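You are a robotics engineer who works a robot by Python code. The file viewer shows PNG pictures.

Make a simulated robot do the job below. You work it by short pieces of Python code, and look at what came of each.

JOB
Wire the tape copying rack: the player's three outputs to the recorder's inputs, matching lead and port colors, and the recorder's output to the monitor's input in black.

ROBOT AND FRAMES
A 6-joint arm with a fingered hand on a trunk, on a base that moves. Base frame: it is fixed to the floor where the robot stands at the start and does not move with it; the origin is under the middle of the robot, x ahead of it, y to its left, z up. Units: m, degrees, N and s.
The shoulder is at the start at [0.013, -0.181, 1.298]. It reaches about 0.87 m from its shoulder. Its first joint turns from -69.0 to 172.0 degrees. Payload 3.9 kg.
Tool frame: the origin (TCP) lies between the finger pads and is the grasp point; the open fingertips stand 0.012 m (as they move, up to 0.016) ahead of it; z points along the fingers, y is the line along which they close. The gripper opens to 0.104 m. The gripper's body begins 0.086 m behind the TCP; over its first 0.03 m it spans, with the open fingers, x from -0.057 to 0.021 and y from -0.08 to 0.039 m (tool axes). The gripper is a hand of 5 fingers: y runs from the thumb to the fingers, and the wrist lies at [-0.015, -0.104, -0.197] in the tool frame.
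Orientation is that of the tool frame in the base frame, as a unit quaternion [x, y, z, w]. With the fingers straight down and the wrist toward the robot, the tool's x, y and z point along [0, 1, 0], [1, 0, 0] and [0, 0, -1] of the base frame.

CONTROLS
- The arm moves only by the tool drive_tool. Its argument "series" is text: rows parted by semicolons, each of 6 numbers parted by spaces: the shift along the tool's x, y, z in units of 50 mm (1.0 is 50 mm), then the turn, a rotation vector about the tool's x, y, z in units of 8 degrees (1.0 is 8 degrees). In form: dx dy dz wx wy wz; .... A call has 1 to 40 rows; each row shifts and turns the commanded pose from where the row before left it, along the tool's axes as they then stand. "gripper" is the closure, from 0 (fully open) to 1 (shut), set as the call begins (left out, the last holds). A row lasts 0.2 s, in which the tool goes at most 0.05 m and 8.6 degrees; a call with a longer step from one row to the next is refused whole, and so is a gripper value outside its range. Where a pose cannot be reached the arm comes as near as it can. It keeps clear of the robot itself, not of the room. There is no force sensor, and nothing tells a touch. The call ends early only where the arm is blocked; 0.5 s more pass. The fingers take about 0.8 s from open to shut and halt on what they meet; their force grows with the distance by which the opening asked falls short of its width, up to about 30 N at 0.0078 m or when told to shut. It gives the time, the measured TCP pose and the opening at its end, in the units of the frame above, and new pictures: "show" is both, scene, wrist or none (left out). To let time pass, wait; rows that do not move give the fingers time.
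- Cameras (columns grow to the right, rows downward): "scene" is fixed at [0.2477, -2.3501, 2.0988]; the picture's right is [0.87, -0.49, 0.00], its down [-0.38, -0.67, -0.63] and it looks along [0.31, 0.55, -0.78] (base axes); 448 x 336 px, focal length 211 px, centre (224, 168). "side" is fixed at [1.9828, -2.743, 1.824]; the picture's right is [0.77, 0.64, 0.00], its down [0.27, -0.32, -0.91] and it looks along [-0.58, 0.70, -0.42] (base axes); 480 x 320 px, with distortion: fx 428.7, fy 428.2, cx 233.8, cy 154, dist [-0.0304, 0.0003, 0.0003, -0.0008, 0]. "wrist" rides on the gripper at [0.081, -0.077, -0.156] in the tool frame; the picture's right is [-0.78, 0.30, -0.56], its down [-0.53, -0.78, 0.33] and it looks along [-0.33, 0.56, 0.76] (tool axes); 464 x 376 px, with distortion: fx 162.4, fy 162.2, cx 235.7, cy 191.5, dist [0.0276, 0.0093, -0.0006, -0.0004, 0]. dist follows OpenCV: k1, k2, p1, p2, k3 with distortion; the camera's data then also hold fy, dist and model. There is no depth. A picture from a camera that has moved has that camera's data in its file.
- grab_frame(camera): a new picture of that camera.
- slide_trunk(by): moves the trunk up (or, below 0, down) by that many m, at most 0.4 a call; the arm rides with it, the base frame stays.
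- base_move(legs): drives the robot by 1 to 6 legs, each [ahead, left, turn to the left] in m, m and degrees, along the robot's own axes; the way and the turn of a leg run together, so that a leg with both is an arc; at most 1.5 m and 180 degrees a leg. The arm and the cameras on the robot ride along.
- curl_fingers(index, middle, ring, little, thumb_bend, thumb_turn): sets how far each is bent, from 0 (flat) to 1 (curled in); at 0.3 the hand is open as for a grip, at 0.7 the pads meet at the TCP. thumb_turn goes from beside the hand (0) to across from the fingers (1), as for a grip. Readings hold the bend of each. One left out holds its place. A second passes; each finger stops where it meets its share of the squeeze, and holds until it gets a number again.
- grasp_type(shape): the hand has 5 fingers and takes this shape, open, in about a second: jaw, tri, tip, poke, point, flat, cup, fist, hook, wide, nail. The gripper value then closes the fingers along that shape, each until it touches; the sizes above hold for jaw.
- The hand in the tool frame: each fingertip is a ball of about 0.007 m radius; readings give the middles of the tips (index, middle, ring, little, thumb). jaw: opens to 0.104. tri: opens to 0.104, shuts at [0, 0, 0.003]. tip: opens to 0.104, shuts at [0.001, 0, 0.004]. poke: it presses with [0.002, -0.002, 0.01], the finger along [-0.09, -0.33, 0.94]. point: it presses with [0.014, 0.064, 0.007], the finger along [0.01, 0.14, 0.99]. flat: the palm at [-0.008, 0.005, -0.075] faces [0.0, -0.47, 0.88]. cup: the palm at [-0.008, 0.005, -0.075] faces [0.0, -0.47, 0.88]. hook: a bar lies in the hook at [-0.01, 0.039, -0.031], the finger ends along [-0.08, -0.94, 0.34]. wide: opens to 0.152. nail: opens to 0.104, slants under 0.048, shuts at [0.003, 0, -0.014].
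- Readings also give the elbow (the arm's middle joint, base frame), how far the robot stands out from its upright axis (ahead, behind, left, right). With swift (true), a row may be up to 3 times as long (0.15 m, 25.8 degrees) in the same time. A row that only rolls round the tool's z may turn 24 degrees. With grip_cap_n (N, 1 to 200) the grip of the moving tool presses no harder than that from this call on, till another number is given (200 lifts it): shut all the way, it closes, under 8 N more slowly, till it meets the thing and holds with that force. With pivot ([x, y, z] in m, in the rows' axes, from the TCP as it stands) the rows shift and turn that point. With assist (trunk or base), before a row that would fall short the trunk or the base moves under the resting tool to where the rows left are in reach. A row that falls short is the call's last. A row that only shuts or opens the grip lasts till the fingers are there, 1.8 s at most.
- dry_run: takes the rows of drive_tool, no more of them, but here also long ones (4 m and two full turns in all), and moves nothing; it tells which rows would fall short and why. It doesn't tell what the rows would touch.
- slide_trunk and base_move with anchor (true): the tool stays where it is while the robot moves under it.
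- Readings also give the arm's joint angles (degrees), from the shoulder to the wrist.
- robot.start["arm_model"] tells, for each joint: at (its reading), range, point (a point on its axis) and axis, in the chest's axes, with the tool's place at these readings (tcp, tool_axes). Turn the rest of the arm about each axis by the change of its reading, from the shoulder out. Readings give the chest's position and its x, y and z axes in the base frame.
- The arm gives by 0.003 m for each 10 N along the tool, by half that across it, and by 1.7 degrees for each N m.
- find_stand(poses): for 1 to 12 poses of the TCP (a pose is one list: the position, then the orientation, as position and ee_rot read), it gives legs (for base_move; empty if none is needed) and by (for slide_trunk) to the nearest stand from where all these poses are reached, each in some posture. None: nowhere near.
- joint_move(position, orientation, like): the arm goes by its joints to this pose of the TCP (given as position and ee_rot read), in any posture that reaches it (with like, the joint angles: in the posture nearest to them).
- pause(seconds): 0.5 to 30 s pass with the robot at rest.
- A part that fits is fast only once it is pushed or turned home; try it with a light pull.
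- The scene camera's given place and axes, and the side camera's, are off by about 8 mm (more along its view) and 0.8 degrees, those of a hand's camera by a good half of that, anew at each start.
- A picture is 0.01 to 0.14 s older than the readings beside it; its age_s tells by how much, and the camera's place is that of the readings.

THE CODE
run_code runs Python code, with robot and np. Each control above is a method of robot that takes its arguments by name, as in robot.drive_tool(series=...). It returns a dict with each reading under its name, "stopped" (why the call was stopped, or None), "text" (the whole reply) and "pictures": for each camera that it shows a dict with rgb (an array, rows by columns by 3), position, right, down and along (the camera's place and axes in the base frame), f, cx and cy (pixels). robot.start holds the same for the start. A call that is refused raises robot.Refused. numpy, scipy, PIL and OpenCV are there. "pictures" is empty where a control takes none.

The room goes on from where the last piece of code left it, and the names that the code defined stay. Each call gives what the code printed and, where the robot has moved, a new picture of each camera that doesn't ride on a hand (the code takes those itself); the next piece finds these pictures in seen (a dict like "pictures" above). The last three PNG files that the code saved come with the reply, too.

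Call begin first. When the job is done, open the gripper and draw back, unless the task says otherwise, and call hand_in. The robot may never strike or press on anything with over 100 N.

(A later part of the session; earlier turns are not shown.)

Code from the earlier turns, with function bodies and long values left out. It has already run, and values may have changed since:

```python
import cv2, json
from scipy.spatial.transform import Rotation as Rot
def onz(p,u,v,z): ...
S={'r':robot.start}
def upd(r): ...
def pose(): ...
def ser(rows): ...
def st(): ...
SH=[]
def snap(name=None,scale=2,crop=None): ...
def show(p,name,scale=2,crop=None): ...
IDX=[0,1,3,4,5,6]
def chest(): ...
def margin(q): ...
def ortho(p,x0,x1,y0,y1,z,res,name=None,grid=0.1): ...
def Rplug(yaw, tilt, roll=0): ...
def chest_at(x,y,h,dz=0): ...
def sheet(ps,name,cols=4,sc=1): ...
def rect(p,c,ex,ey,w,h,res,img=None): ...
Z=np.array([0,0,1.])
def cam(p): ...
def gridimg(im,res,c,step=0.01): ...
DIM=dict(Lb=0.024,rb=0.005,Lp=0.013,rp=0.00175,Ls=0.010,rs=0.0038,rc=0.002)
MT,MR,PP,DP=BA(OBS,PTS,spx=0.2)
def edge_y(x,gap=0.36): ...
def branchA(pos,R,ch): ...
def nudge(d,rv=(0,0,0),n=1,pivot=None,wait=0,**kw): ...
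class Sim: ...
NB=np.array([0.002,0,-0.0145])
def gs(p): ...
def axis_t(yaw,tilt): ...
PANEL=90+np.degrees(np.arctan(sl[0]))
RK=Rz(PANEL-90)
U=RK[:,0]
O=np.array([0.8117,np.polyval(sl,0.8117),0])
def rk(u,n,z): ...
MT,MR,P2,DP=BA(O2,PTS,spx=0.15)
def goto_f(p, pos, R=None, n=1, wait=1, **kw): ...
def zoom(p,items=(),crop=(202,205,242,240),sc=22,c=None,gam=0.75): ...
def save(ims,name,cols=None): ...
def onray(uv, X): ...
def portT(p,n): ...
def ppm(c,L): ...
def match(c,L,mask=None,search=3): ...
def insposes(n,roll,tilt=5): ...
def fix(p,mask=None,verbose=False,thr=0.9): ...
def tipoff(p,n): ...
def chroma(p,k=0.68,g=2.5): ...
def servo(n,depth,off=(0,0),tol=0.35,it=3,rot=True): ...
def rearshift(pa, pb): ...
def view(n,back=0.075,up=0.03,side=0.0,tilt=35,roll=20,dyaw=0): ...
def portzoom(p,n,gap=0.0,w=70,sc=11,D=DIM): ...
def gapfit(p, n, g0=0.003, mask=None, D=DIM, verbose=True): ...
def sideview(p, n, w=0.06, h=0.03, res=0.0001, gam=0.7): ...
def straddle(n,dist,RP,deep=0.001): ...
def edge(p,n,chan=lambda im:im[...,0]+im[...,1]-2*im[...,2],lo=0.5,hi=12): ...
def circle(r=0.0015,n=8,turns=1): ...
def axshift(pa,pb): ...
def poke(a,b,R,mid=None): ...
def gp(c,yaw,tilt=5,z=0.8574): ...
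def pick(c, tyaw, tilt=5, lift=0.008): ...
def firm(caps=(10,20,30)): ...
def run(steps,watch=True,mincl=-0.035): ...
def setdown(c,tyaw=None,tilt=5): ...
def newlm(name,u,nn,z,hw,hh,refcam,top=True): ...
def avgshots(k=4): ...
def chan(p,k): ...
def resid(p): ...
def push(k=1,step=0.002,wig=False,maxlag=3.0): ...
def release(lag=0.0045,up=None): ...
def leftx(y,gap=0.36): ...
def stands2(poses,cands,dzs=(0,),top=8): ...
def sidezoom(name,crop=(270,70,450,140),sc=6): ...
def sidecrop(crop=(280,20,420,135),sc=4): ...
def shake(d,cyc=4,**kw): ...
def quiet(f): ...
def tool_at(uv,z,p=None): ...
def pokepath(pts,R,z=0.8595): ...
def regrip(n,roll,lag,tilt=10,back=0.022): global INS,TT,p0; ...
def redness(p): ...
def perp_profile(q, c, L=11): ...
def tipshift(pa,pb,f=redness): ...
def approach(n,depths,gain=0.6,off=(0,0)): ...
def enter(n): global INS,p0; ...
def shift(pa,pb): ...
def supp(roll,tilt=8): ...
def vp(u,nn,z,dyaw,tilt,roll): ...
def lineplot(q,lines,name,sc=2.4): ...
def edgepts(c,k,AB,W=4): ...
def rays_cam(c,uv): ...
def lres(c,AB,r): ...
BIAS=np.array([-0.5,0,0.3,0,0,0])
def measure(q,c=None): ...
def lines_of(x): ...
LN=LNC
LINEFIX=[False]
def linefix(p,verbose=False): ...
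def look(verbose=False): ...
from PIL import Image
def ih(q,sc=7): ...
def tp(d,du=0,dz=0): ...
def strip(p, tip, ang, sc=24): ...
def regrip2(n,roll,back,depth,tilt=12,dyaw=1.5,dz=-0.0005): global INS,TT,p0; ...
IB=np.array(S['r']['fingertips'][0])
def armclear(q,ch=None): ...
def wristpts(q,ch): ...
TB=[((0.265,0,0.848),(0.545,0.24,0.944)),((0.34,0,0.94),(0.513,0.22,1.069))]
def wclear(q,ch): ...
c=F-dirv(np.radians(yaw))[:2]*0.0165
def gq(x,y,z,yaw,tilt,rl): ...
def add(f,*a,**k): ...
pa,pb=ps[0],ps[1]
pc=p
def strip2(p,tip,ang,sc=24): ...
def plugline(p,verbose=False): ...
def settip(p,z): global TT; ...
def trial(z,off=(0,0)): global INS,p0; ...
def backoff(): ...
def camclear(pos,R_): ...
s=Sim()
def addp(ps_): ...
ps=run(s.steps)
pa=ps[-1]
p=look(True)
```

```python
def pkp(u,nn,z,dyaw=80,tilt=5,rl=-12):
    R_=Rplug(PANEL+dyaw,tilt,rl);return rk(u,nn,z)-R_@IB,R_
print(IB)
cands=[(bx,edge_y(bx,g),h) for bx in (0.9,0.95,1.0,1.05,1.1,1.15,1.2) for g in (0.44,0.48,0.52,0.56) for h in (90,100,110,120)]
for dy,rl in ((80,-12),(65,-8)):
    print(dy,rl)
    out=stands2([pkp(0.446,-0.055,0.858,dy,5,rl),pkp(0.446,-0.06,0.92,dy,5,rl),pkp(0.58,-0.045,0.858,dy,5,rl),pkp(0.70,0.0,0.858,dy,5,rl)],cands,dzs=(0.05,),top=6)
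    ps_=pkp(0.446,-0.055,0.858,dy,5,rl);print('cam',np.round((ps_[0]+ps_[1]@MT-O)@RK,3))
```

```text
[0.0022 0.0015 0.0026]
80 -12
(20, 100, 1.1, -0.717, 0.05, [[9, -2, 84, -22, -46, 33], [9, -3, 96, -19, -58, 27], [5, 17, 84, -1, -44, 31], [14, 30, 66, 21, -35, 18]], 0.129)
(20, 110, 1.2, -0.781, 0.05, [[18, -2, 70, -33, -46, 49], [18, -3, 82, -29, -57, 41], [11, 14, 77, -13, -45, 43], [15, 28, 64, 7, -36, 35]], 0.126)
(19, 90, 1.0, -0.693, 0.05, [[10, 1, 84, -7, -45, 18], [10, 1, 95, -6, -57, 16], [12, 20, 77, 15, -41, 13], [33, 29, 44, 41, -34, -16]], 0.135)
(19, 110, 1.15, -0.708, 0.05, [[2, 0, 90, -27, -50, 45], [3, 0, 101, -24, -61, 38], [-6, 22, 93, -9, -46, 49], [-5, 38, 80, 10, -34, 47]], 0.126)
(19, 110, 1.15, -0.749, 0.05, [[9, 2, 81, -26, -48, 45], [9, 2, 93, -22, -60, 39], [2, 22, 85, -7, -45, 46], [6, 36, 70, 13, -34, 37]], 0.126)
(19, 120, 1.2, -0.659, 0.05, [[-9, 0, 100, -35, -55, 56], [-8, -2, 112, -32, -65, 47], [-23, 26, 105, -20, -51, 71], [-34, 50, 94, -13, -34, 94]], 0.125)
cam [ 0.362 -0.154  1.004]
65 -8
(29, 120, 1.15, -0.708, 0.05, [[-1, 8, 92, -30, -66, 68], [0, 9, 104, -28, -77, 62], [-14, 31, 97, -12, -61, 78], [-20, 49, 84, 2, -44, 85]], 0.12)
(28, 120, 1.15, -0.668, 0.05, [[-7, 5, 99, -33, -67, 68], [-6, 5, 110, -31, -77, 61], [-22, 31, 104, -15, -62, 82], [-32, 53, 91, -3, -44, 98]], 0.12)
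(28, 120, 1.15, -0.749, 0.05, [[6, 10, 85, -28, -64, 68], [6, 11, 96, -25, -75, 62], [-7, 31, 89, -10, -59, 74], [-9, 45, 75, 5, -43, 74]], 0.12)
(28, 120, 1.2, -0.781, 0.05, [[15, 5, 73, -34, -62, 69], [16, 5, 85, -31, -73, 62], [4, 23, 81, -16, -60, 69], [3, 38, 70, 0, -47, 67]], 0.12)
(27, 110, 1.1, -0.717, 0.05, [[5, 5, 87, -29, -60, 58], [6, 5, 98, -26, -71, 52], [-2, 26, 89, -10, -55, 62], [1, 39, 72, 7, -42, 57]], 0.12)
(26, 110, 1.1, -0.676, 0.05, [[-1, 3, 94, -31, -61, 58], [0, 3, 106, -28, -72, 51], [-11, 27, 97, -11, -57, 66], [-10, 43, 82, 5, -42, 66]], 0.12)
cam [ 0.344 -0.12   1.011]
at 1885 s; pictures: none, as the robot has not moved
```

```python
s=Sim();addp(vp(0.51,-0.095,0.96,0,14,48))
assert s.ok
run(s.steps,watch=False)
upd(robot.grasp_type(shape='poke'));upd(robot.drive_tool(series='0 0 0 0 0 0',grip_cap_n=15));print(S['r']['fingertips'])
s=Sim();s.base(1.0,-0.75,104,True);addp(pkp(0.58,-0.10,0.95,30,8,25));s.base(1.12,-0.73,105,True);addp(pkp(0.58,-0.08,0.94,60,6,5));addp(pkp(0.53,-0.07,0.93,78,5,-10))
assert s.ok
ps=run(s.steps,watch=False);p=look(True);print(S['r']['fingertips'])
show(p,'a');ortho(p['fix'],1.1,1.45,-0.32,-0.04,0.8557,0.0004,'c',0.02)
```

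```text
arm m 36 cl 0.019 [-21  72 108  69 -61 135] tcp [ 1.304 -0.182  0.949] base [  0.968  -0.669 104.3  ] gap 0.411 ahead/right [0.39 0.45]
      wclear [0.206, 0.136] cam 0.061
arm 1885.8 [1.3036, -0.1826, 0.9494] [0.9683, -0.6691, 104.3] gap 11.0 [-20  71   0 109  67 -62 135]
[[0.0029, 0.0006, 0.0028], [-0.0094, -0.0045, -0.0462], [-0.0243, -0.0071, -0.0556], [-0.0371, -0.0086, -0.0628], [0.0056, -0.0037, -0.0414]]
anch m 26 cl 0.061 [ 12  42  92  48 -89 118] tcp [ 1.304 -0.183  0.949] base [  1.    -0.75 104.  ] gap 0.496 ahead/right [0.48 0.43]
arm m 22 cl 0.055 [ 16  43  85  32 -93  77] tcp [ 1.385 -0.196  0.953] base [  1.    -0.75 104.  ] gap 0.496 ahead/right [0.44 0.51]
      wclear [0.224, 0.14] cam 0.093
anch m 11 cl 0.055 [  14   28   99   18 -104   84] tcp [ 1.385 -0.196  0.953] base [  1.12  -0.73 105.  ] gap 0.496 ahead/right [0.45 0.39]
arm m 13 cl 0.052 [  9  23 101   2 -85  53] tcp [ 1.387 -0.176  0.942] base [  1.12  -0.73 105.  ] gap 0.496 ahead/right [0.47 0.4 ]
      wclear [0.216, 0.153] cam 0.092
arm m 33 cl 0.024 [  3  15 103  -7 -64  37] tcp [ 1.338 -0.163  0.932] base [  1.12  -0.73 105.  ] gap 0.496 ahead/right [0.49 0.36]
      wclear [0.222, 0.172] cam 0.118
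base 1890.3 [1.3053, -0.1828, 0.9494] [1.0044, -0.7463, 103.9] gap 4.3 [ 13  41   0  92  47 -90 119]
arm 1892.8 [1.3838, -0.1948, 0.9516] [1.0043, -0.746, 103.9] gap 4.3 [ 17  42   0  86  31 -94  77]
base 1895.8 [1.3816, -0.1949, 0.9522] [1.1164, -0.7311, 105.1] gap 4.3 [  16   28    0   98   17 -104   83]
arm 1897.9 [1.387, -0.1757, 0.9434] [1.1163, -0.7311, 105.1] gap 4.3 [ 10  24   0 100   2 -85  52]
arm 1899.3 [1.3386, -0.1623, 0.9314] [1.1163, -0.7311, 105.1] gap 4.3 [  4  16   0 102  -7 -64  37]
fix 880 9 dp [-0.6 -0.3  0.8] [ 0.17 -0.01  0.  ] med px 0.09
[[0.0029, 0.0006, 0.0028], [-0.0094, -0.0045, -0.0462], [-0.0243, -0.0071, -0.0556], [-0.0371, -0.0086, -0.0628], [0.0056, -0.0037, -0.0414]]
at 1900 s; pictures: scene, side, a.png, c.png
```

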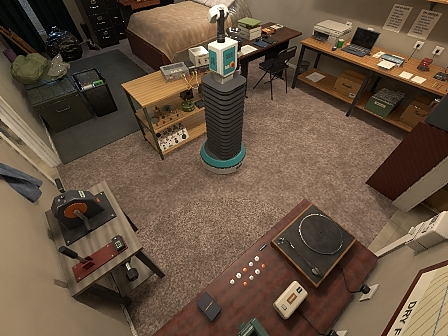

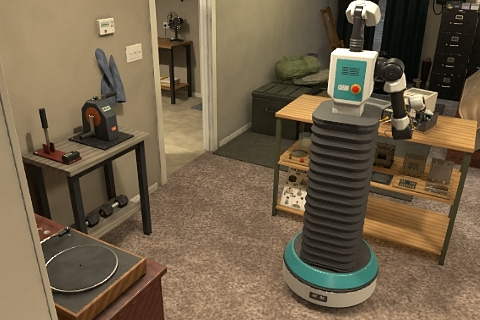

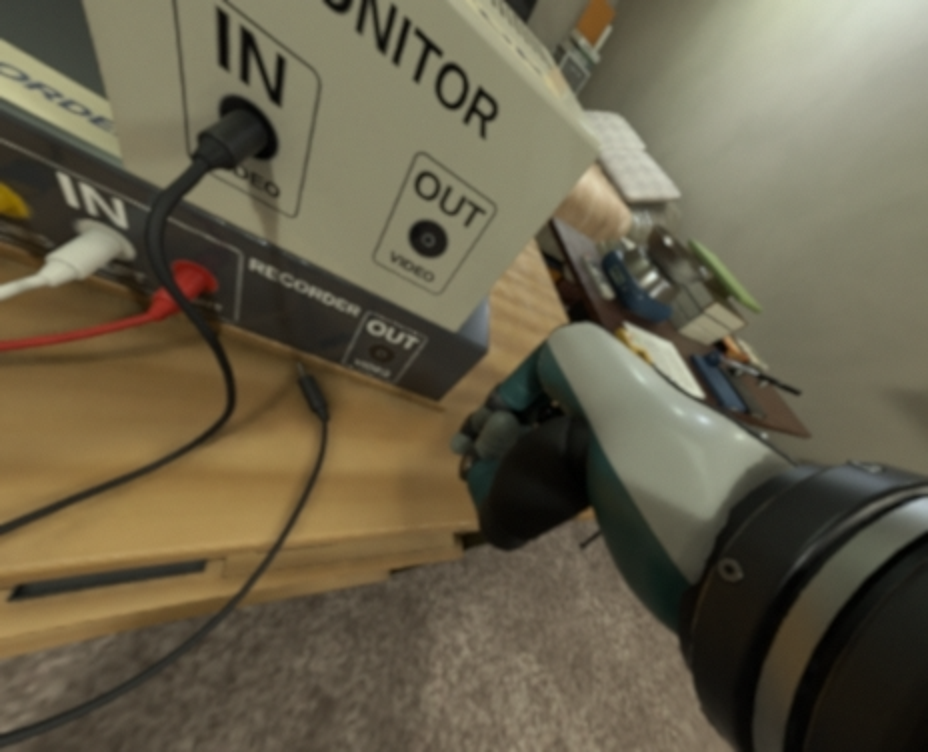

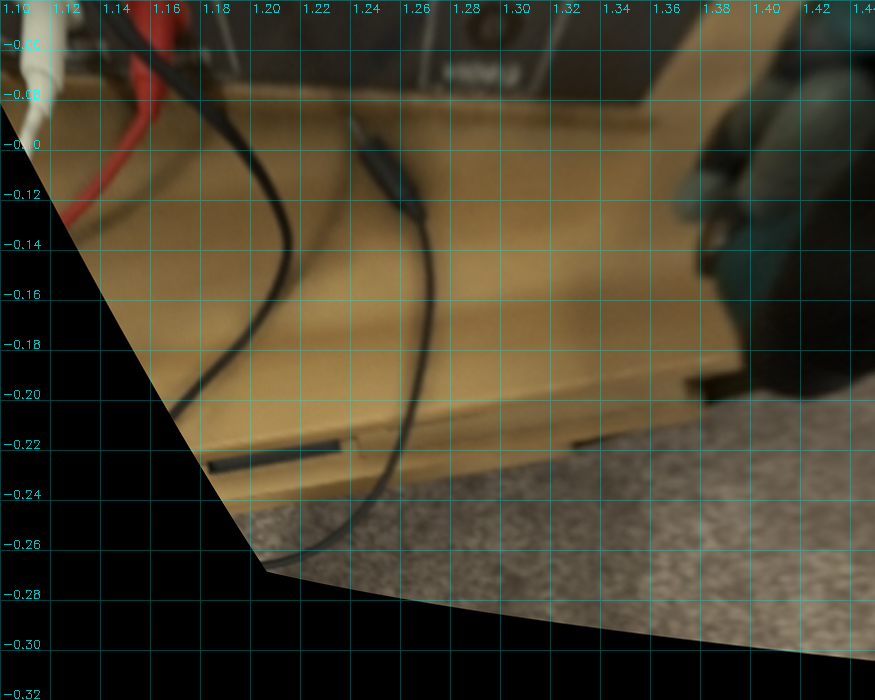

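```python
IB=np.array([0.0027,0.0005,0.003]);RPk=Rplug(PANEL+78,5,-10)
def dragto(pts,step=0.005):
    _,R_=pose();rows=[]
    for a,b in zip(pts,pts[1:]):
        a=np.r_[a,0];b=np.r_[b,0];k=int(np.ceil(np.linalg.norm(b-a)/step));rows+=[np.r_[R_.T@(b-a)/k/0.05,0,0,0]]*k
    rows.append(np.zeros(6))
    for i in range(0,len(rows),40): upd(robot.drive_tool(series=ser(rows[i:i+40])))
    return look()
s=Sim();addp((np.array([1.29,-0.139,0.90])-RPk@IB,RPk));addp((np.array([1.2555,-0.138,0.885])-RPk@IB,RPk));assert s.ok
run(s.steps,watch=False);p=look(True)
goto_f(p,np.array([1.2555,-0.138,0.8578])-p['fR']@IB,n=4,wait=1);q0=look(True);print(q0['ftcp']+q0['fR']@IB)
q1=dragto([(1.2555,-0.138),(1.285,-0.138)]);q2=dragto([(1.285,-0.138),(1.32,-0.135)]);print(q2['ftcp']+q2['fR']@IB)
sheet([q0,q1,q2],'a',3,sc=1.3)
```

```text
arm m 30 cl -0.003 [  9   7  93 -15 -59  36] tcp [ 1.293 -0.141  0.903] base [  1.116  -0.731 105.1  ] gap 0.497 ahead/right [0.52 0.32]
      wclear [0.19, 0.14] cam 0.143
arm m 24 cl -0.003 [ 10   1  88 -21 -56  37] tcp [ 1.258 -0.14   0.888] base [  1.116  -0.731 105.1  ] gap 0.497 ahead/right [0.53 0.29]
      wclear [0.183, 0.137] cam 0.143
arm 1901.1 [1.2919, -0.1411, 0.9031] [1.1163, -0.7311, 105.1] gap 4.3 [ 10   6   0  92 -16 -59  36]
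arm 1902.0 [1.2587, -0.1392, 0.8874] [1.1163, -0.7311, 105.0] gap 4.3 [ 11   2   0  88 -20 -56  37]
fix 883 9 dp [-0.1 -0.5  1.2] [0.1  0.03 0.1 ] med px 0.12
fix 884 6 dp [ 0.4 -0.7  1.1] [0.11 0.08 0.16] med px 0.06
[ 1.2552 -0.1377  0.8578]
[ 1.3192 -0.1347  0.8577]
at 1909 s; pictures: scene, side, a.png
```

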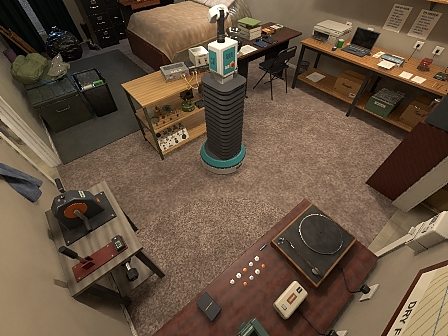

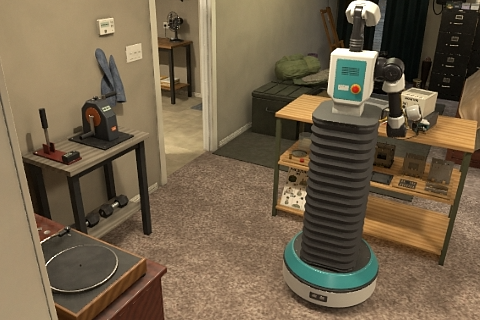

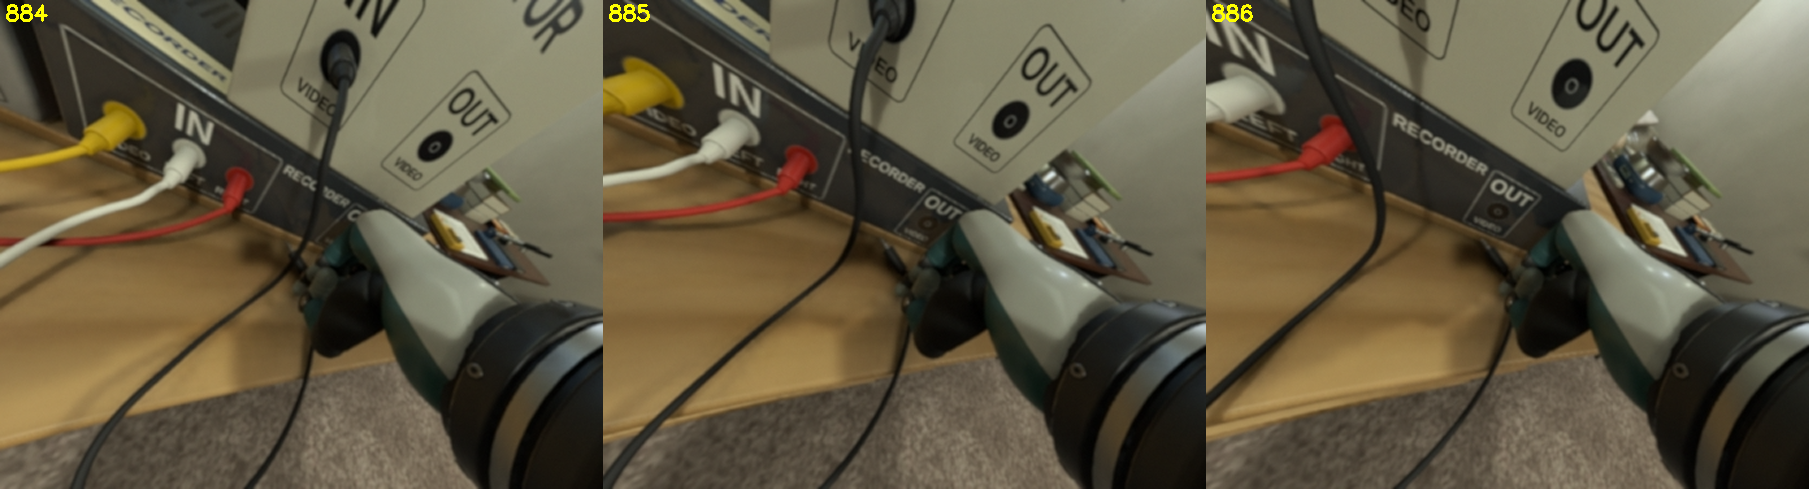

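```python
q0=dragto([(1.32,-0.135),(1.385,-0.132)]);q1=dragto([(1.385,-0.132),(1.43,-0.118)]);print(q1['ftcp']+q1['fR']@IB)
sheet([q0,q1],'a',2,sc=2)
ortho(q1['fix'],1.2,1.55,-0.28,0.0,0.8557,0.0004,'c',0.02);st()
```

```text
fix: only ['trO', 'trV']
[ 1.4282 -0.1176  0.8579]
t 1915.9 pos [1.4308, -0.1193, 0.8605] q [0.131, 0.987, 0.091, -0.033] w 0.0 J [8.0, 25.6, 0.0, 78.6, 4.0, -44.2, 36.4] elbow [1.4095, -0.5694, 1.0537]
at 1916 s; pictures: scene, side, a.png, c.png
```

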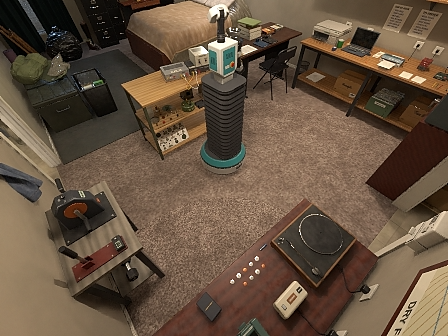

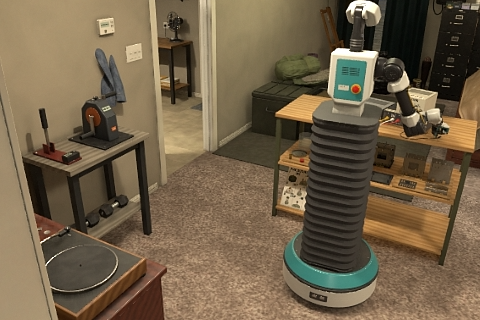

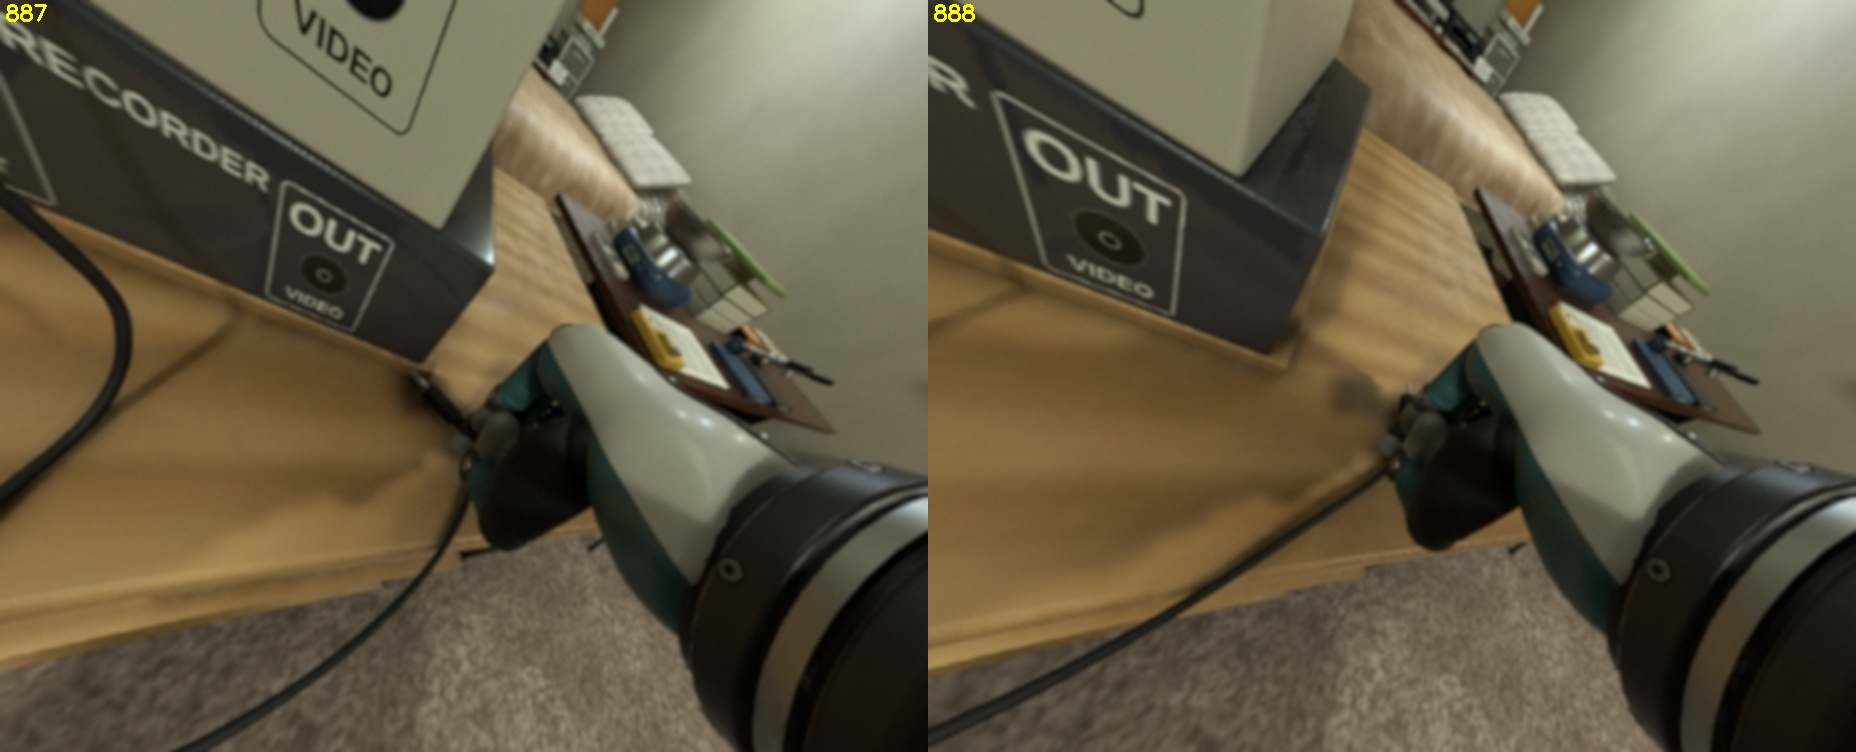

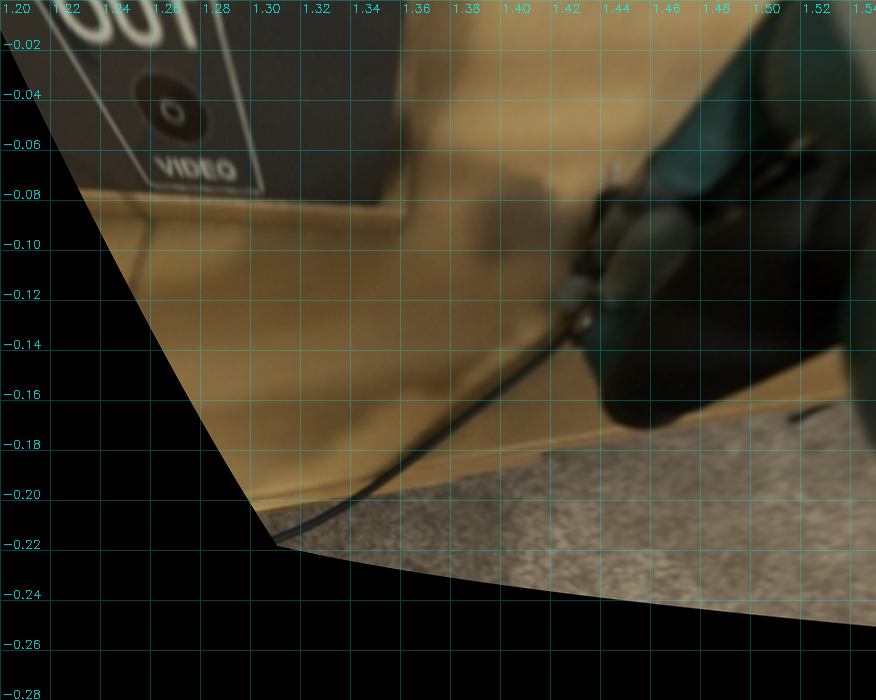

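```python
q0=dragto([(1.43,-0.118),(1.46,-0.108),(1.50,-0.103)]);print(q0['ftcp']+q0['fR']@IB)
sheet([q0],'a',1,sc=2)
ortho(q0['fix'],1.3,1.65,-0.24,0.02,0.8557,0.0004,'c',0.02);st()
```

```text
fix: only []
[ 1.4988 -0.1018  0.8584]
t 1920.1 pos [1.5014, -0.1035, 0.861] q [0.131, 0.987, 0.091, -0.033] w 0.0 J [11.0, 32.8, 0.0, 69.7, 15.6, -38.6, 29.8] elbow [1.4399, -0.5524, 1.0783]
at 1920 s; pictures: scene, side, a.png, c.png
```

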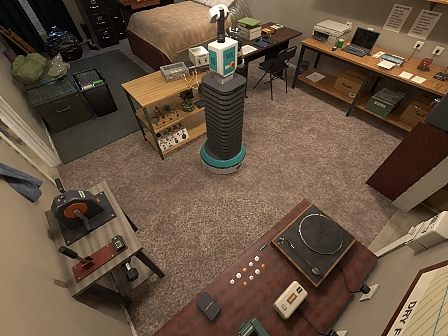

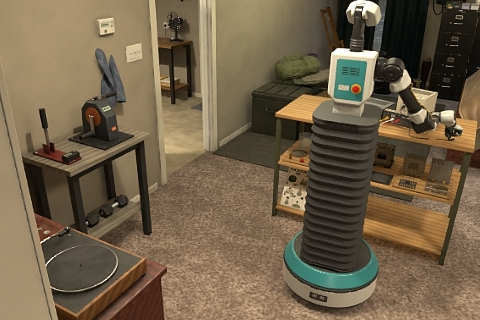

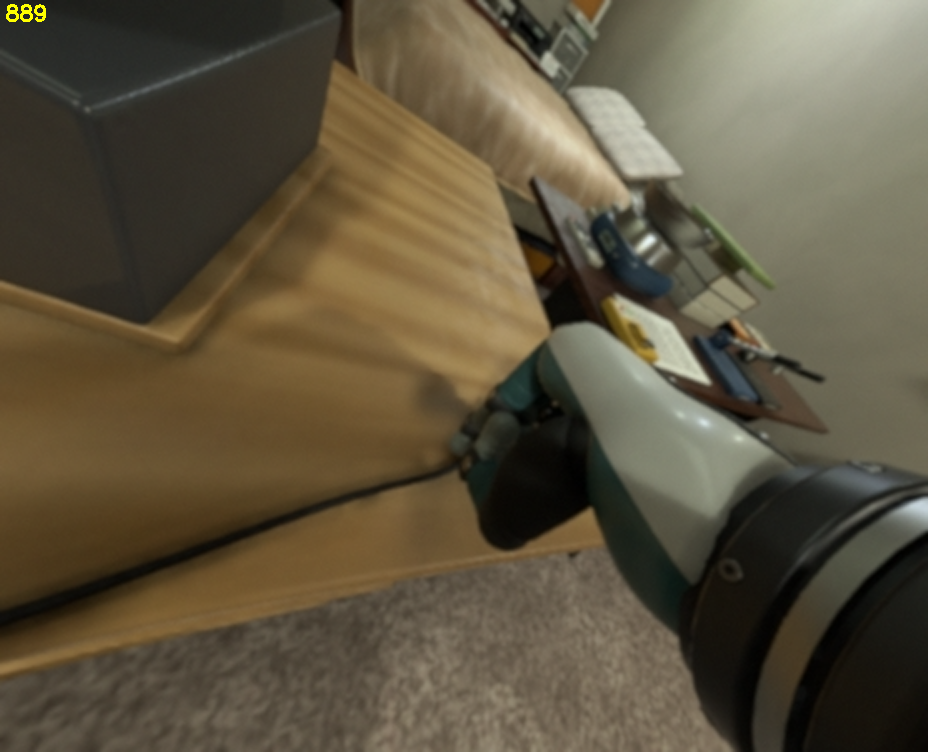

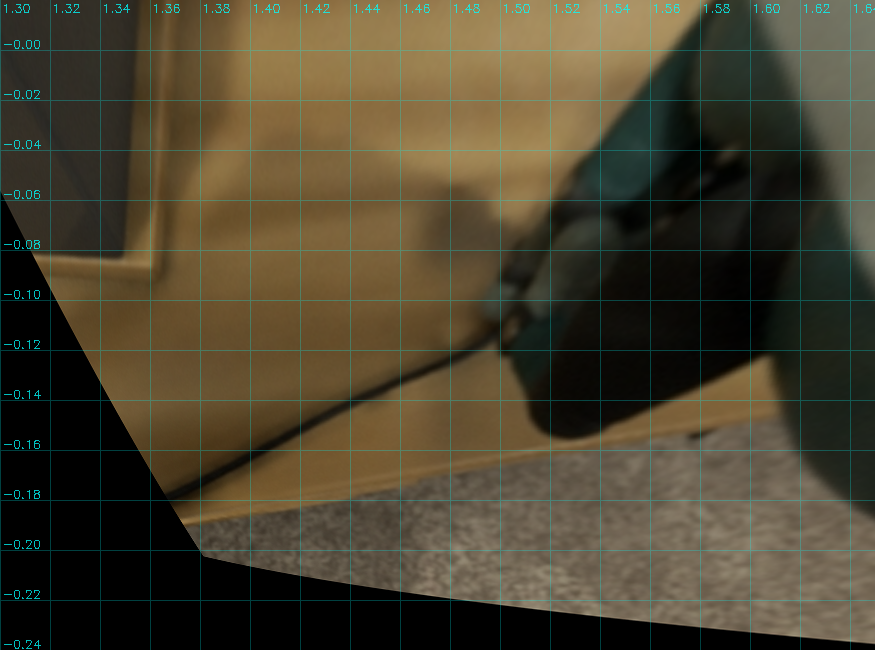

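```python
q0=dragto([(1.50,-0.103),(1.53,-0.101)]);q1=dragto([(1.53,-0.101),(1.555,-0.101)]);print(q1['ftcp']+q1['fR']@IB)
nudge([-0.004,0.002,0.003],n=2);nudge([0,0,0.03],n=2);nudge([0.03,0.04,0.02],n=3);upd(robot.pause(seconds=1));p=look()
sheet([q0,q1,p],'a',3,sc=1.3)
ortho(p['fix'],1.35,1.68,-0.22,0.02,0.8557,0.0004,'c',0.02);st()
```

```text
fix: only []
fix: only []
[ 1.5555 -0.0996  0.8571]
fix: only []
t 1929.1 pos [1.5838, -0.0598, 0.9141] q [0.131, 0.987, 0.091, -0.033] w 0.0 J [25.0, 40.2, 0.0, 54.7, 32.2, -39.6, 11.7] elbow [1.4618, -0.4917, 1.1293]
at 1929 s; pictures: scene, side, a.png, c.png
```

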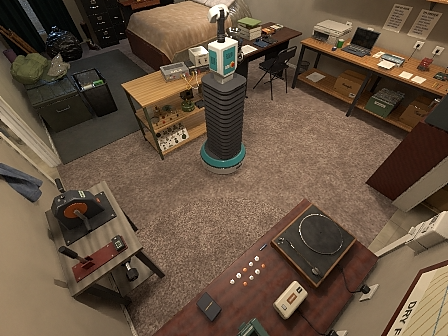

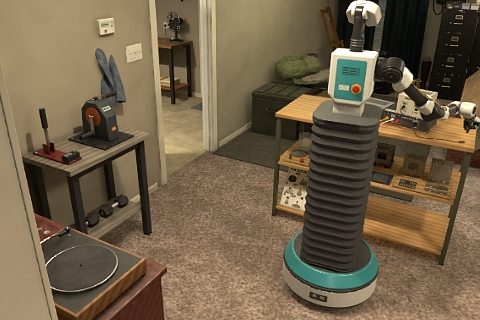

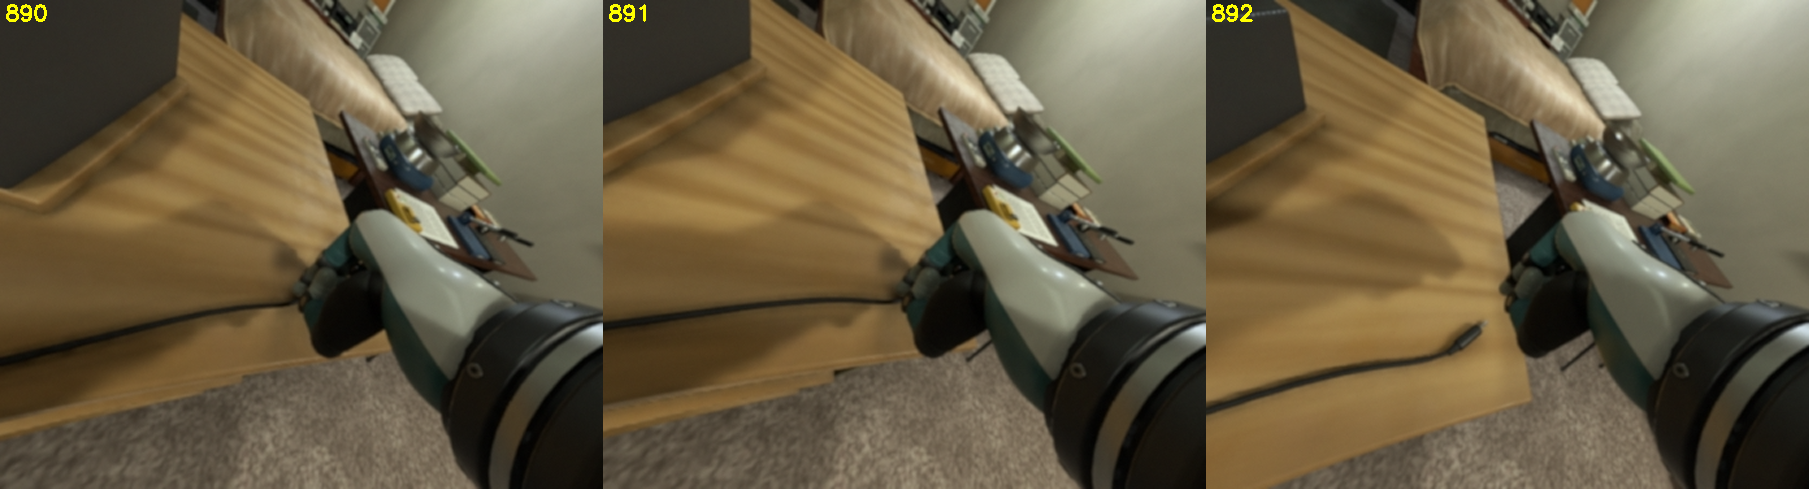

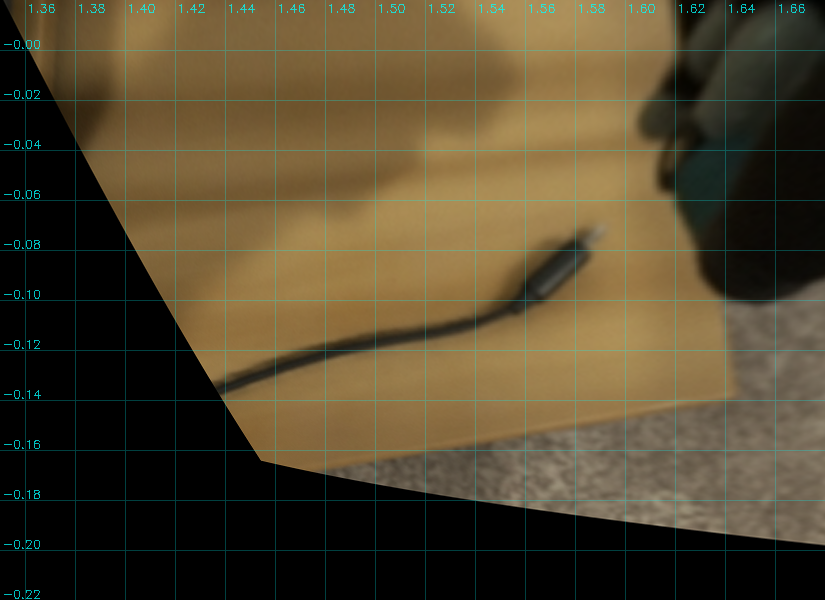

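```python
xy=(1.5695,-0.0895);yw=43;res=[]
for bx in (1.04,1.08,1.12,1.16,1.2,1.24):
  for g in (0.40,0.43,0.46,0.49):
    for h in (120,128,135,142):
      b=(bx,round(float(edge_y(bx,g)),3),h);ch=chest_at(*b,0.05);qs=[]
      for z in (0.8555,0.895):
        R_=Rplug(yw,7.5,0);qs.append(branchA(np.r_[xy,z]-R_@NB,R_,ch))
      if any(q is None for q in qs): continue
      res.append((round(min(min(margin(q),q[3]-15) for q in qs)),b,[np.round(q[IDX]).astype(int).tolist() for q in qs],wclear(qs[0],ch)))
res.sort(key=lambda t:-t[0])
for r_ in res[:12]: print(r_)
```

```text
(18, (1.08, -0.639, 128), [[3, 51, 45, 29, -91, 146], [-7, 59, 59, 41, -97, 153]], [0.04, 0.039])
(16, (1.04, -0.646, 142), [[-22, 60, 36, 59, -76, 145], [-49, 73, 54, 82, -71, 156]], [0.04, 0.039])
(15, (1.08, -0.639, 120), [[25, 42, 30, 8, -89, 138], [16, 46, 47, 16, -99, 140]], [0.043, 0.039])
(14, (1.08, -0.67, 142), [[-15, 59, 37, 53, -81, 147], [-39, 71, 55, 75, -78, 158]], [0.039, 0.039])
(14, (1.12, -0.663, 128), [[13, 47, 39, 21, -93, 145], [4, 53, 54, 30, -101, 150]], [0.04, 0.039])
(14, (1.12, -0.693, 142), [[-3, 56, 32, 43, -85, 147], [-25, 67, 53, 64, -87, 158]], [0.04, 0.039])
(14, (1.16, -0.686, 135), [[5, 51, 44, 31, -95, 151], [-5, 58, 58, 43, -100, 158]], [0.039, 0.039])
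(13, (1.04, -0.646, 135), [[0, 56, 28, 38, -80, 139], [-24, 66, 51, 59, -84, 151]], [0.042, 0.038])
(12, (1.12, -0.632, 128), [[-3, 51, 58, 33, -98, 154], [-11, 59, 69, 44, -101, 160]], [0.039, 0.039])
(12, (1.16, -0.686, 128), [[25, 42, 30, 12, -93, 144], [16, 47, 48, 20, -103, 147]], [0.04, 0.039])
(11, (1.12, -0.663, 135), [[-6, 55, 50, 41, -92, 154], [-20, 65, 63, 56, -93, 161]], [0.039, 0.039])
(11, (1.2, -0.71, 135), [[20, 46, 31, 19, -94, 148], [9, 51, 50, 30, -104, 153]], [0.039, 0.039])
at 1929 s; pictures: none, as the robot has not moved
```

```python
import copy
print({k:np.round((np.array(v)-O)@RK,4).tolist() if np.ndim(v)==2 else v for k,v in LN.items()} if isinstance(LN,dict) else LN, BIAS)
ims=[]
for i in (650,658,664,815,653,873):
    q={k:v for k,v in SH[i].items() if k not in('fix','ftcp','fR')};linefix(q,True)
    q2={k:v for k,v in SH[i].items() if k not in('fix','ftcp','fR')};fix(q2,verbose=True)
    for c_,nm in ((q.get('fix'),'line'),(q2['fix'],'marks')):
        if c_ is None: ims.append(np.zeros((350,300,3),'u1'));continue
        im=rect(c_,PP['rO'],U,Z,0.06,0.07,0.0002).astype(float);lo,hi=np.percentile(im,(1,99));im=(np.clip((im-lo)/(hi-lo),0,1)**0.6*255).astype('u1')
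        cv2.circle(im,(150,175),10,(0,255,255),1);cv2.circle(im,(150,175),47,(0,255,255),1);cv2.putText(im,'%d %s'%(i,nm),(5,20),0,0.6,(0,255,255));ims.append(im)
save(ims[0::2]+ims[1::2],'a',6)
```

```text
{'L1': [[0.5111, 0.008, 0.942], [0.5111, 0.075, 0.942]], 'L2': [[0.5095, -0.0003, 0.985], [0.5095, -0.0003, 1.025]], 'L3': [[0.5416, 0.015, 0.859], [0.5416, 0.14, 0.859]], 'L4': [[0.5849, -0.0895, 0.85], [0.6935, -0.0641, 0.85]]} [-0.5  0.   0.3  0.   0.   0. ]
linefix 650 ['L1', 'L3', 'L4'] [-0.8  0.2  0.4] [ 0.01 -0.02 -0.02] med 0.06
fix 650 9 dp [-0.9 -0.2  0.2] [ 0.09 -0.04 -0.08] med px 0.09
linefix 658 ['L1', 'L3', 'L4'] [0.4 0.4 0.1] [-0.    0.01 -0.17] med 0.03
fix 658 6 dp [ 0.6  0.  -0.2] [ 0.17 -0.02 -0.06] med px 0.09
linefix 664 ['L1', 'L3', 'L4'] [-0.6 -0.   0.4] [ 0.   -0.03 -0.1 ] med 0.06
fix 664 10 dp [-0.7 -0.6 -0.4] [ 0.06 -0.1  -0.09] med px 0.08
linefix 815 ['L1', 'L3', 'L4'] [0.1 0.3 0. ] [-0.01  0.03 -0.05] med 0.06
fix 815 6 dp [-0.1 -0.5 -0.1] [ 0.06 -0.02 -0.25] med px 0.13
linefix 653 ['L1', 'L3', 'L4'] [-0.7  0.5  0.3] [ 0.01 -0.01 -0.03] med 0.06
fix 653 5 dp [-0.1  0.5  1.3] [0.07 0.06 0.04] med px 0.05
linefix 873 ['L1', 'L3', 'L4'] [-1.1  0.1  0.6] [ 0.03 -0.09 -0.02] med 0.05
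fix 873 3 dp [-1.  -0.6  1.1] [0.04 0.06 0.03] med px 0.08
at 1929 s; pictures: a.png
```

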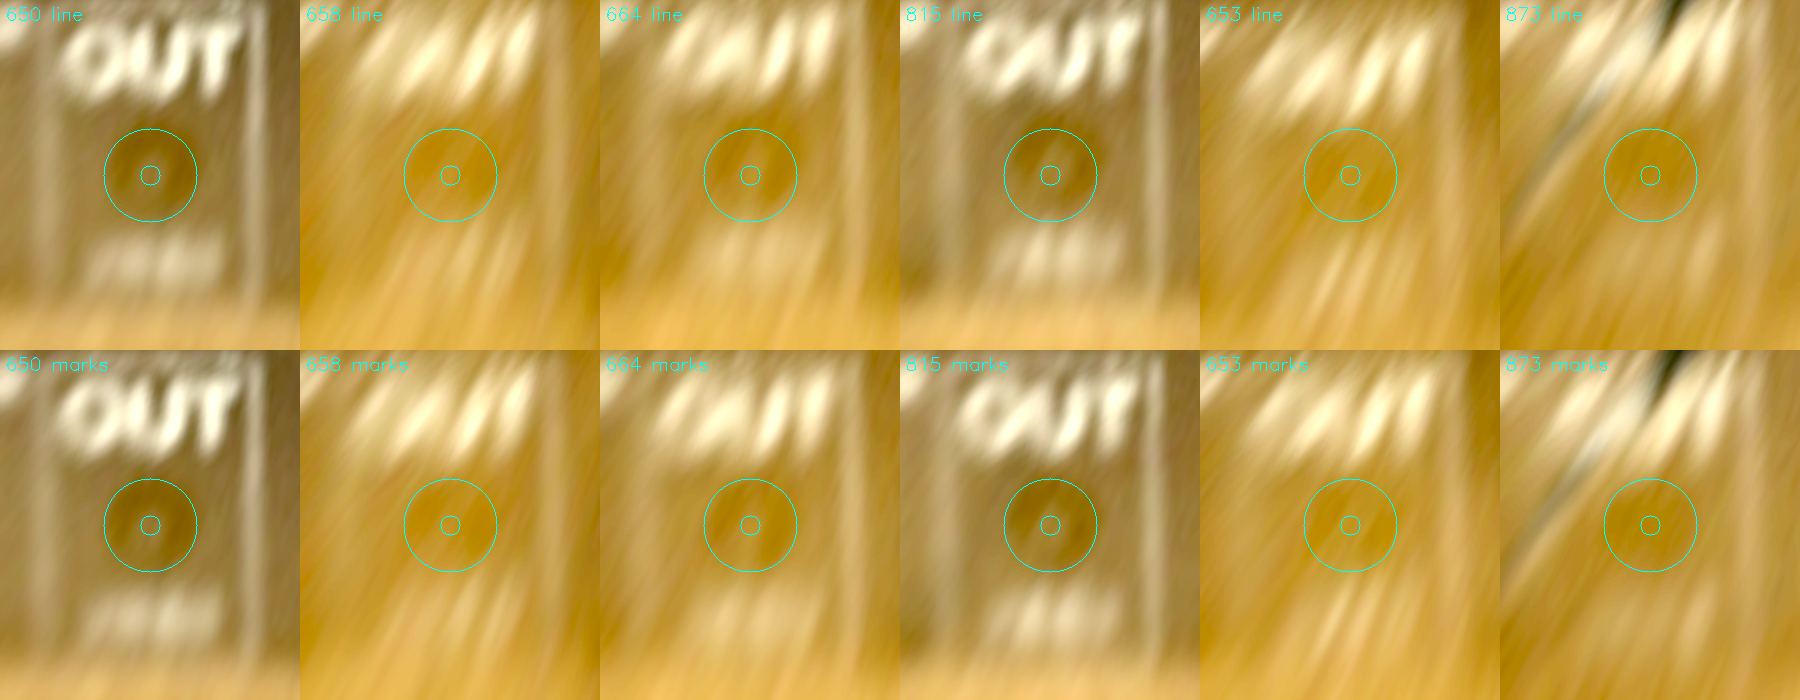

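```python
for i,uv in ((616,(215.3,207.3)),(617,(215.3,207.3)),(795,(214.3,205.5)),(796,(214.3,206.2))):
    q=SH[i];X=onz(cam(q),*uv,0.8557);print(i,q['tcp'],np.round(q['R'].T@(X-q['tcp']),4),'ball z',[round(float((q['tcp']+q['R']@np.array(b))[2]),4) for b in gs(q)[1:]],'tilt',round(float(np.degrees(np.arcsin(q['R'][2,0]))),1))
R_=Rplug(43,10.5,0)
s=Sim();s.arm(np.array([1.585,-0.07,0.94]),Rplug(150,6,0));s.base(1.16,-0.72,112,True);addp(gp((1.58,-0.08),105,7,z=0.93));s.base(1.14,-0.70,120,True);addp(gp((1.578,-0.085),72,8,z=0.905));addp(gp((1.575,-0.087),55,9,z=0.895));s.base(1.10,-0.658,129,True);print(wclear(s.q,s.ch()));addp((np.r_[xy,0.885]-R_@NB,R_))
s2=Sim();s2.__dict__.update(s.__dict__);s2.steps=list(s.steps);s2.arm(np.r_[xy,0.8555]-R_@NB,R_);print(wclear(s2.q,s2.ch()))
```

```text
616 [ 0.6781 -0.1514  0.8428] [ 0.031  -0.0002 -0.0087] ball z [0.8566, 0.8576] tilt 7.9
617 [ 0.6783 -0.151   0.8419] [ 0.0313 -0.0007 -0.0096] ball z [0.8556, 0.8574] tilt 7.9
795 [ 1.5695 -0.0261  0.8427] [ 0.0328  0.0009 -0.0088] ball z [0.8566, 0.8573] tilt 7.5
796 [ 1.5708 -0.0276  0.8414] [ 0.033  -0.0005 -0.0101] ball z [0.8555, 0.8577] tilt 7.5
arm m 53 cl 0.036 [ 29  40  56  22 -56  30] tcp [ 1.585 -0.07   0.94 ] base [  1.116  -0.731 105.1  ] gap 0.497 ahead/right [0.52 0.62]
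anch m 56 cl 0.06 [  8  50  75  27 -57  49] tcp [ 1.585 -0.07   0.94 ] base [  1.16  -0.72 112.  ] gap 0.493 ahead/right [0.44 0.64]
arm m 37 cl 0.035 [ 21  36  63  -3 -78  88] tcp [ 1.58  -0.08   0.915] base [  1.16  -0.72 112.  ] gap 0.493 ahead/right [0.44 0.63]
      wclear [0.116, 0.078] cam 0.158
anch m 36 cl 0.035 [ -6  55  78  18 -77 106] tcp [ 1.58  -0.08   0.915] base [  1.14  -0.7  120.  ] gap 0.47 ahead/right [0.32 0.69]
arm m 24 cl 0.01 [ 17  42  55   5 -91 121] tcp [ 1.578 -0.085  0.89 ] base [  1.14  -0.7  120.  ] gap 0.47 ahead/right [0.31 0.69]
      wclear [0.075, 0.042] cam 0.164
arm m 22 cl 0.0 [ 30  38  37  -1 -92 131] tcp [ 1.575 -0.087  0.88 ] base [  1.14  -0.7  120.  ] gap 0.47 ahead/right [0.31 0.68]
      wclear [0.065, 0.036] cam 0.194
anch m 19 cl 0.0 [-14  60  66  40 -92 150] tcp [ 1.575 -0.087  0.88 ] base [  1.1    -0.658 129.   ] gap 0.422 ahead/right [0.14 0.73]
[0.065, 0.038]
arm m 18 cl -0.01 [ -2  55  56  34 -97 154] tcp [ 1.57  -0.089  0.87 ] base [  1.1    -0.658 129.   ] gap 0.422 ahead/right [0.15 0.72]
      wclear [0.054, 0.033] cam 0.215
arm m 19 cl -0.03 [  5  50  46  26 -92 149] tcp [ 1.57  -0.089  0.841] base [  1.1    -0.658 129.   ] gap 0.422 ahead/right [0.15 0.72]
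[0.033, 0.033]
at 1929 s; pictures: none, as the robot has not moved
```

```python
run(s.steps[:1],watch=False)
upd(robot.grasp_type(shape='nail'));upd(robot.drive_tool(series='0 0 0 0 0 0',gripper=0.78,grip_cap_n=5))
run(s.steps[1:],watch=False);print(wclear(np.array(S['r']['joint angles']),chest()))
p=look()
Image.fromarray(gridimg(rect(p['fix'],[1.575,-0.085,0.8557],[1,0,0],[0,1,0],0.10,0.09,0.0001),0.0001,[1.575,-0.085],0.005)).save('c.png');show(p,'a')
```

```text
arm 1930.5 [1.5836, -0.0708, 0.9395] [1.1163, -0.7311, 105.1] gap 3.5 [ 29  40   0  57  22 -56  31]
base 1935.4 [1.5831, -0.0723, 0.9404] [1.1607, -0.7267, 112.0] gap 36.9 [  8  50   0  76  26 -58  50]
arm 1937.6 [1.5802, -0.0805, 0.9133] [1.1607, -0.7268, 112.0] gap 36.9 [ 22  36   0  63  -4 -78  88]
base 1939.6 [1.5798, -0.0814, 0.915] [1.1428, -0.6973, 120.2] gap 36.9 [ -8  56   0  80  19 -78 107]
arm 1941.3 [1.5785, -0.0828, 0.8898] [1.1428, -0.6973, 120.2] gap 36.9 [ 16  43   0  58   5 -92 121]
arm 1942.6 [1.5751, -0.0869, 0.8798] [1.1428, -0.6973, 120.2] gap 36.9 [ 28  39   0  42   0 -95 132]
base 1944.8 [1.5786, -0.0895, 0.8795] [1.1009, -0.6612, 128.7] gap 36.9 [-15  62   0  68  41 -92 152]
arm 1946.2 [1.5694, -0.0889, 0.8718] [1.101, -0.6612, 128.7] gap 36.9 [ -3  56   0  58  34 -98 155]
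[0.057, 0.03]
fix: only []
at 1947 s; pictures: scene, side, c.png, a.png
```

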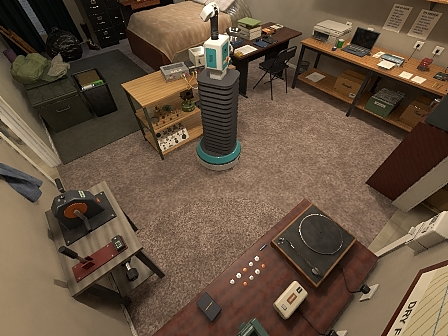

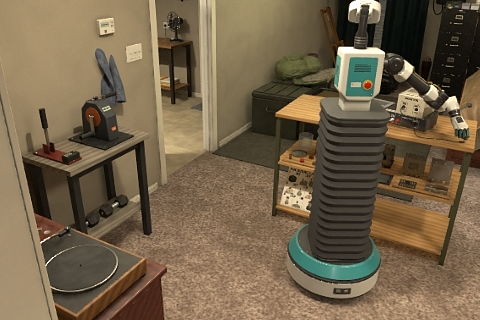

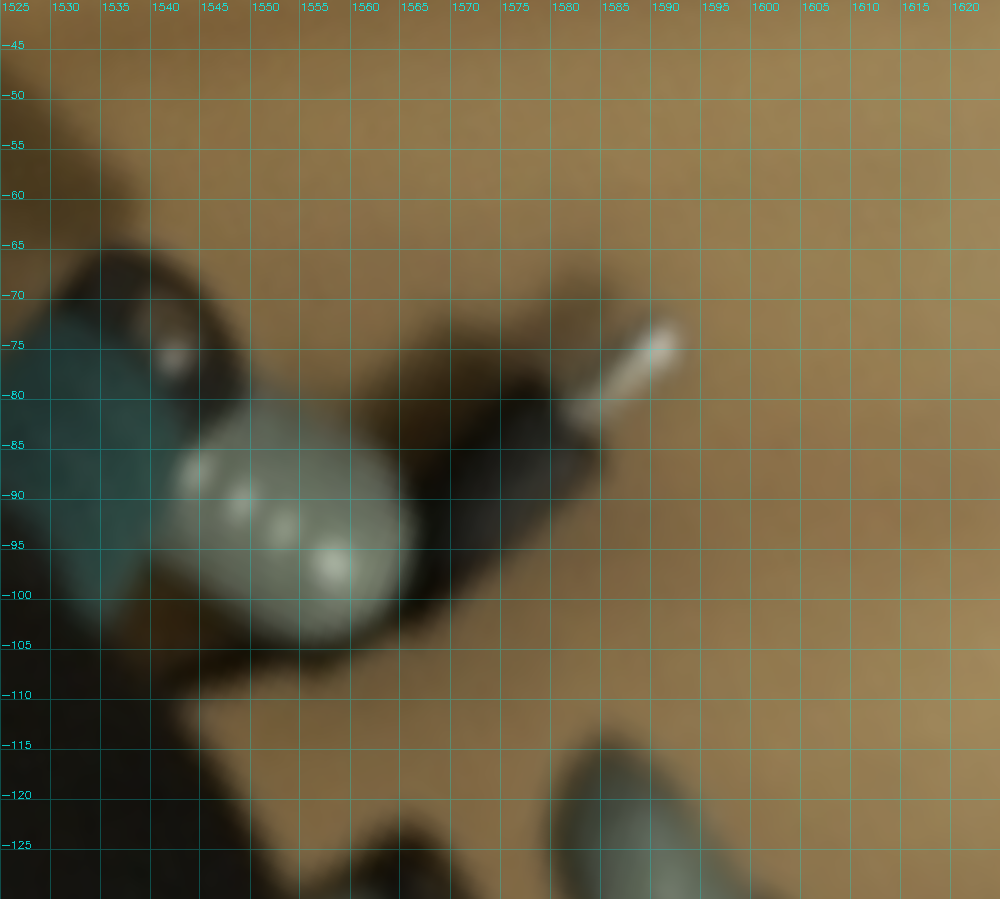

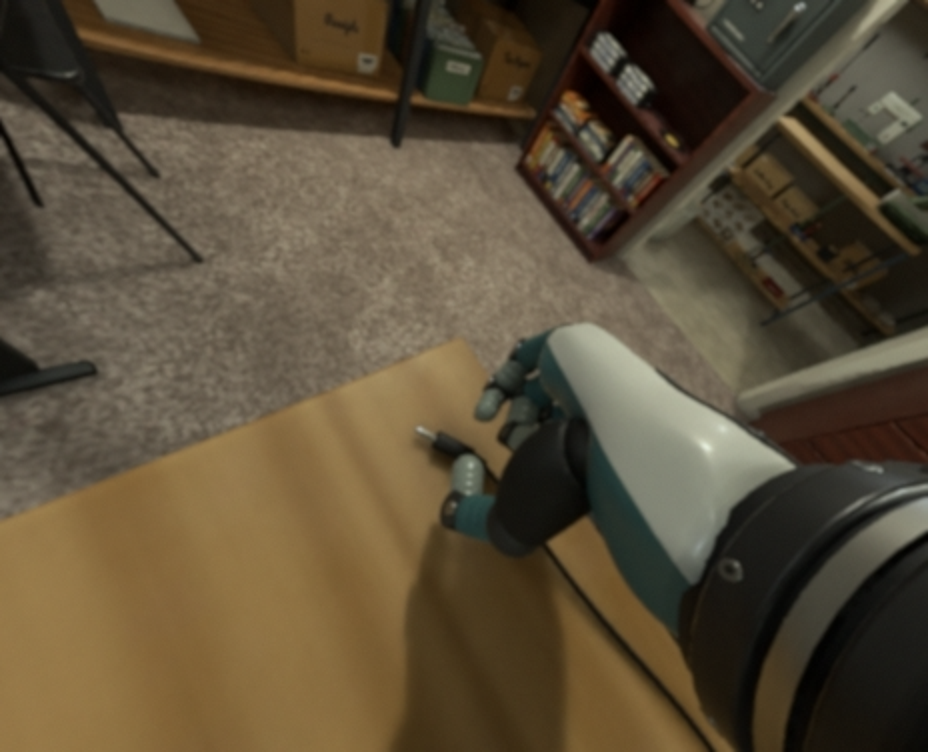

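```python
import inspect
st()
```

```text
t 1946.7 pos [1.5688, -0.0914, 0.8715] q [0.927, 0.365, 0.084, -0.033] w 0.0223 J [-3.2, 55.7, 0.0, 58.7, 34.8, -98.2, 155.0] elbow [1.4336, -0.3509, 1.1578]
at 1947 s; pictures: none, as the robot has not moved
```

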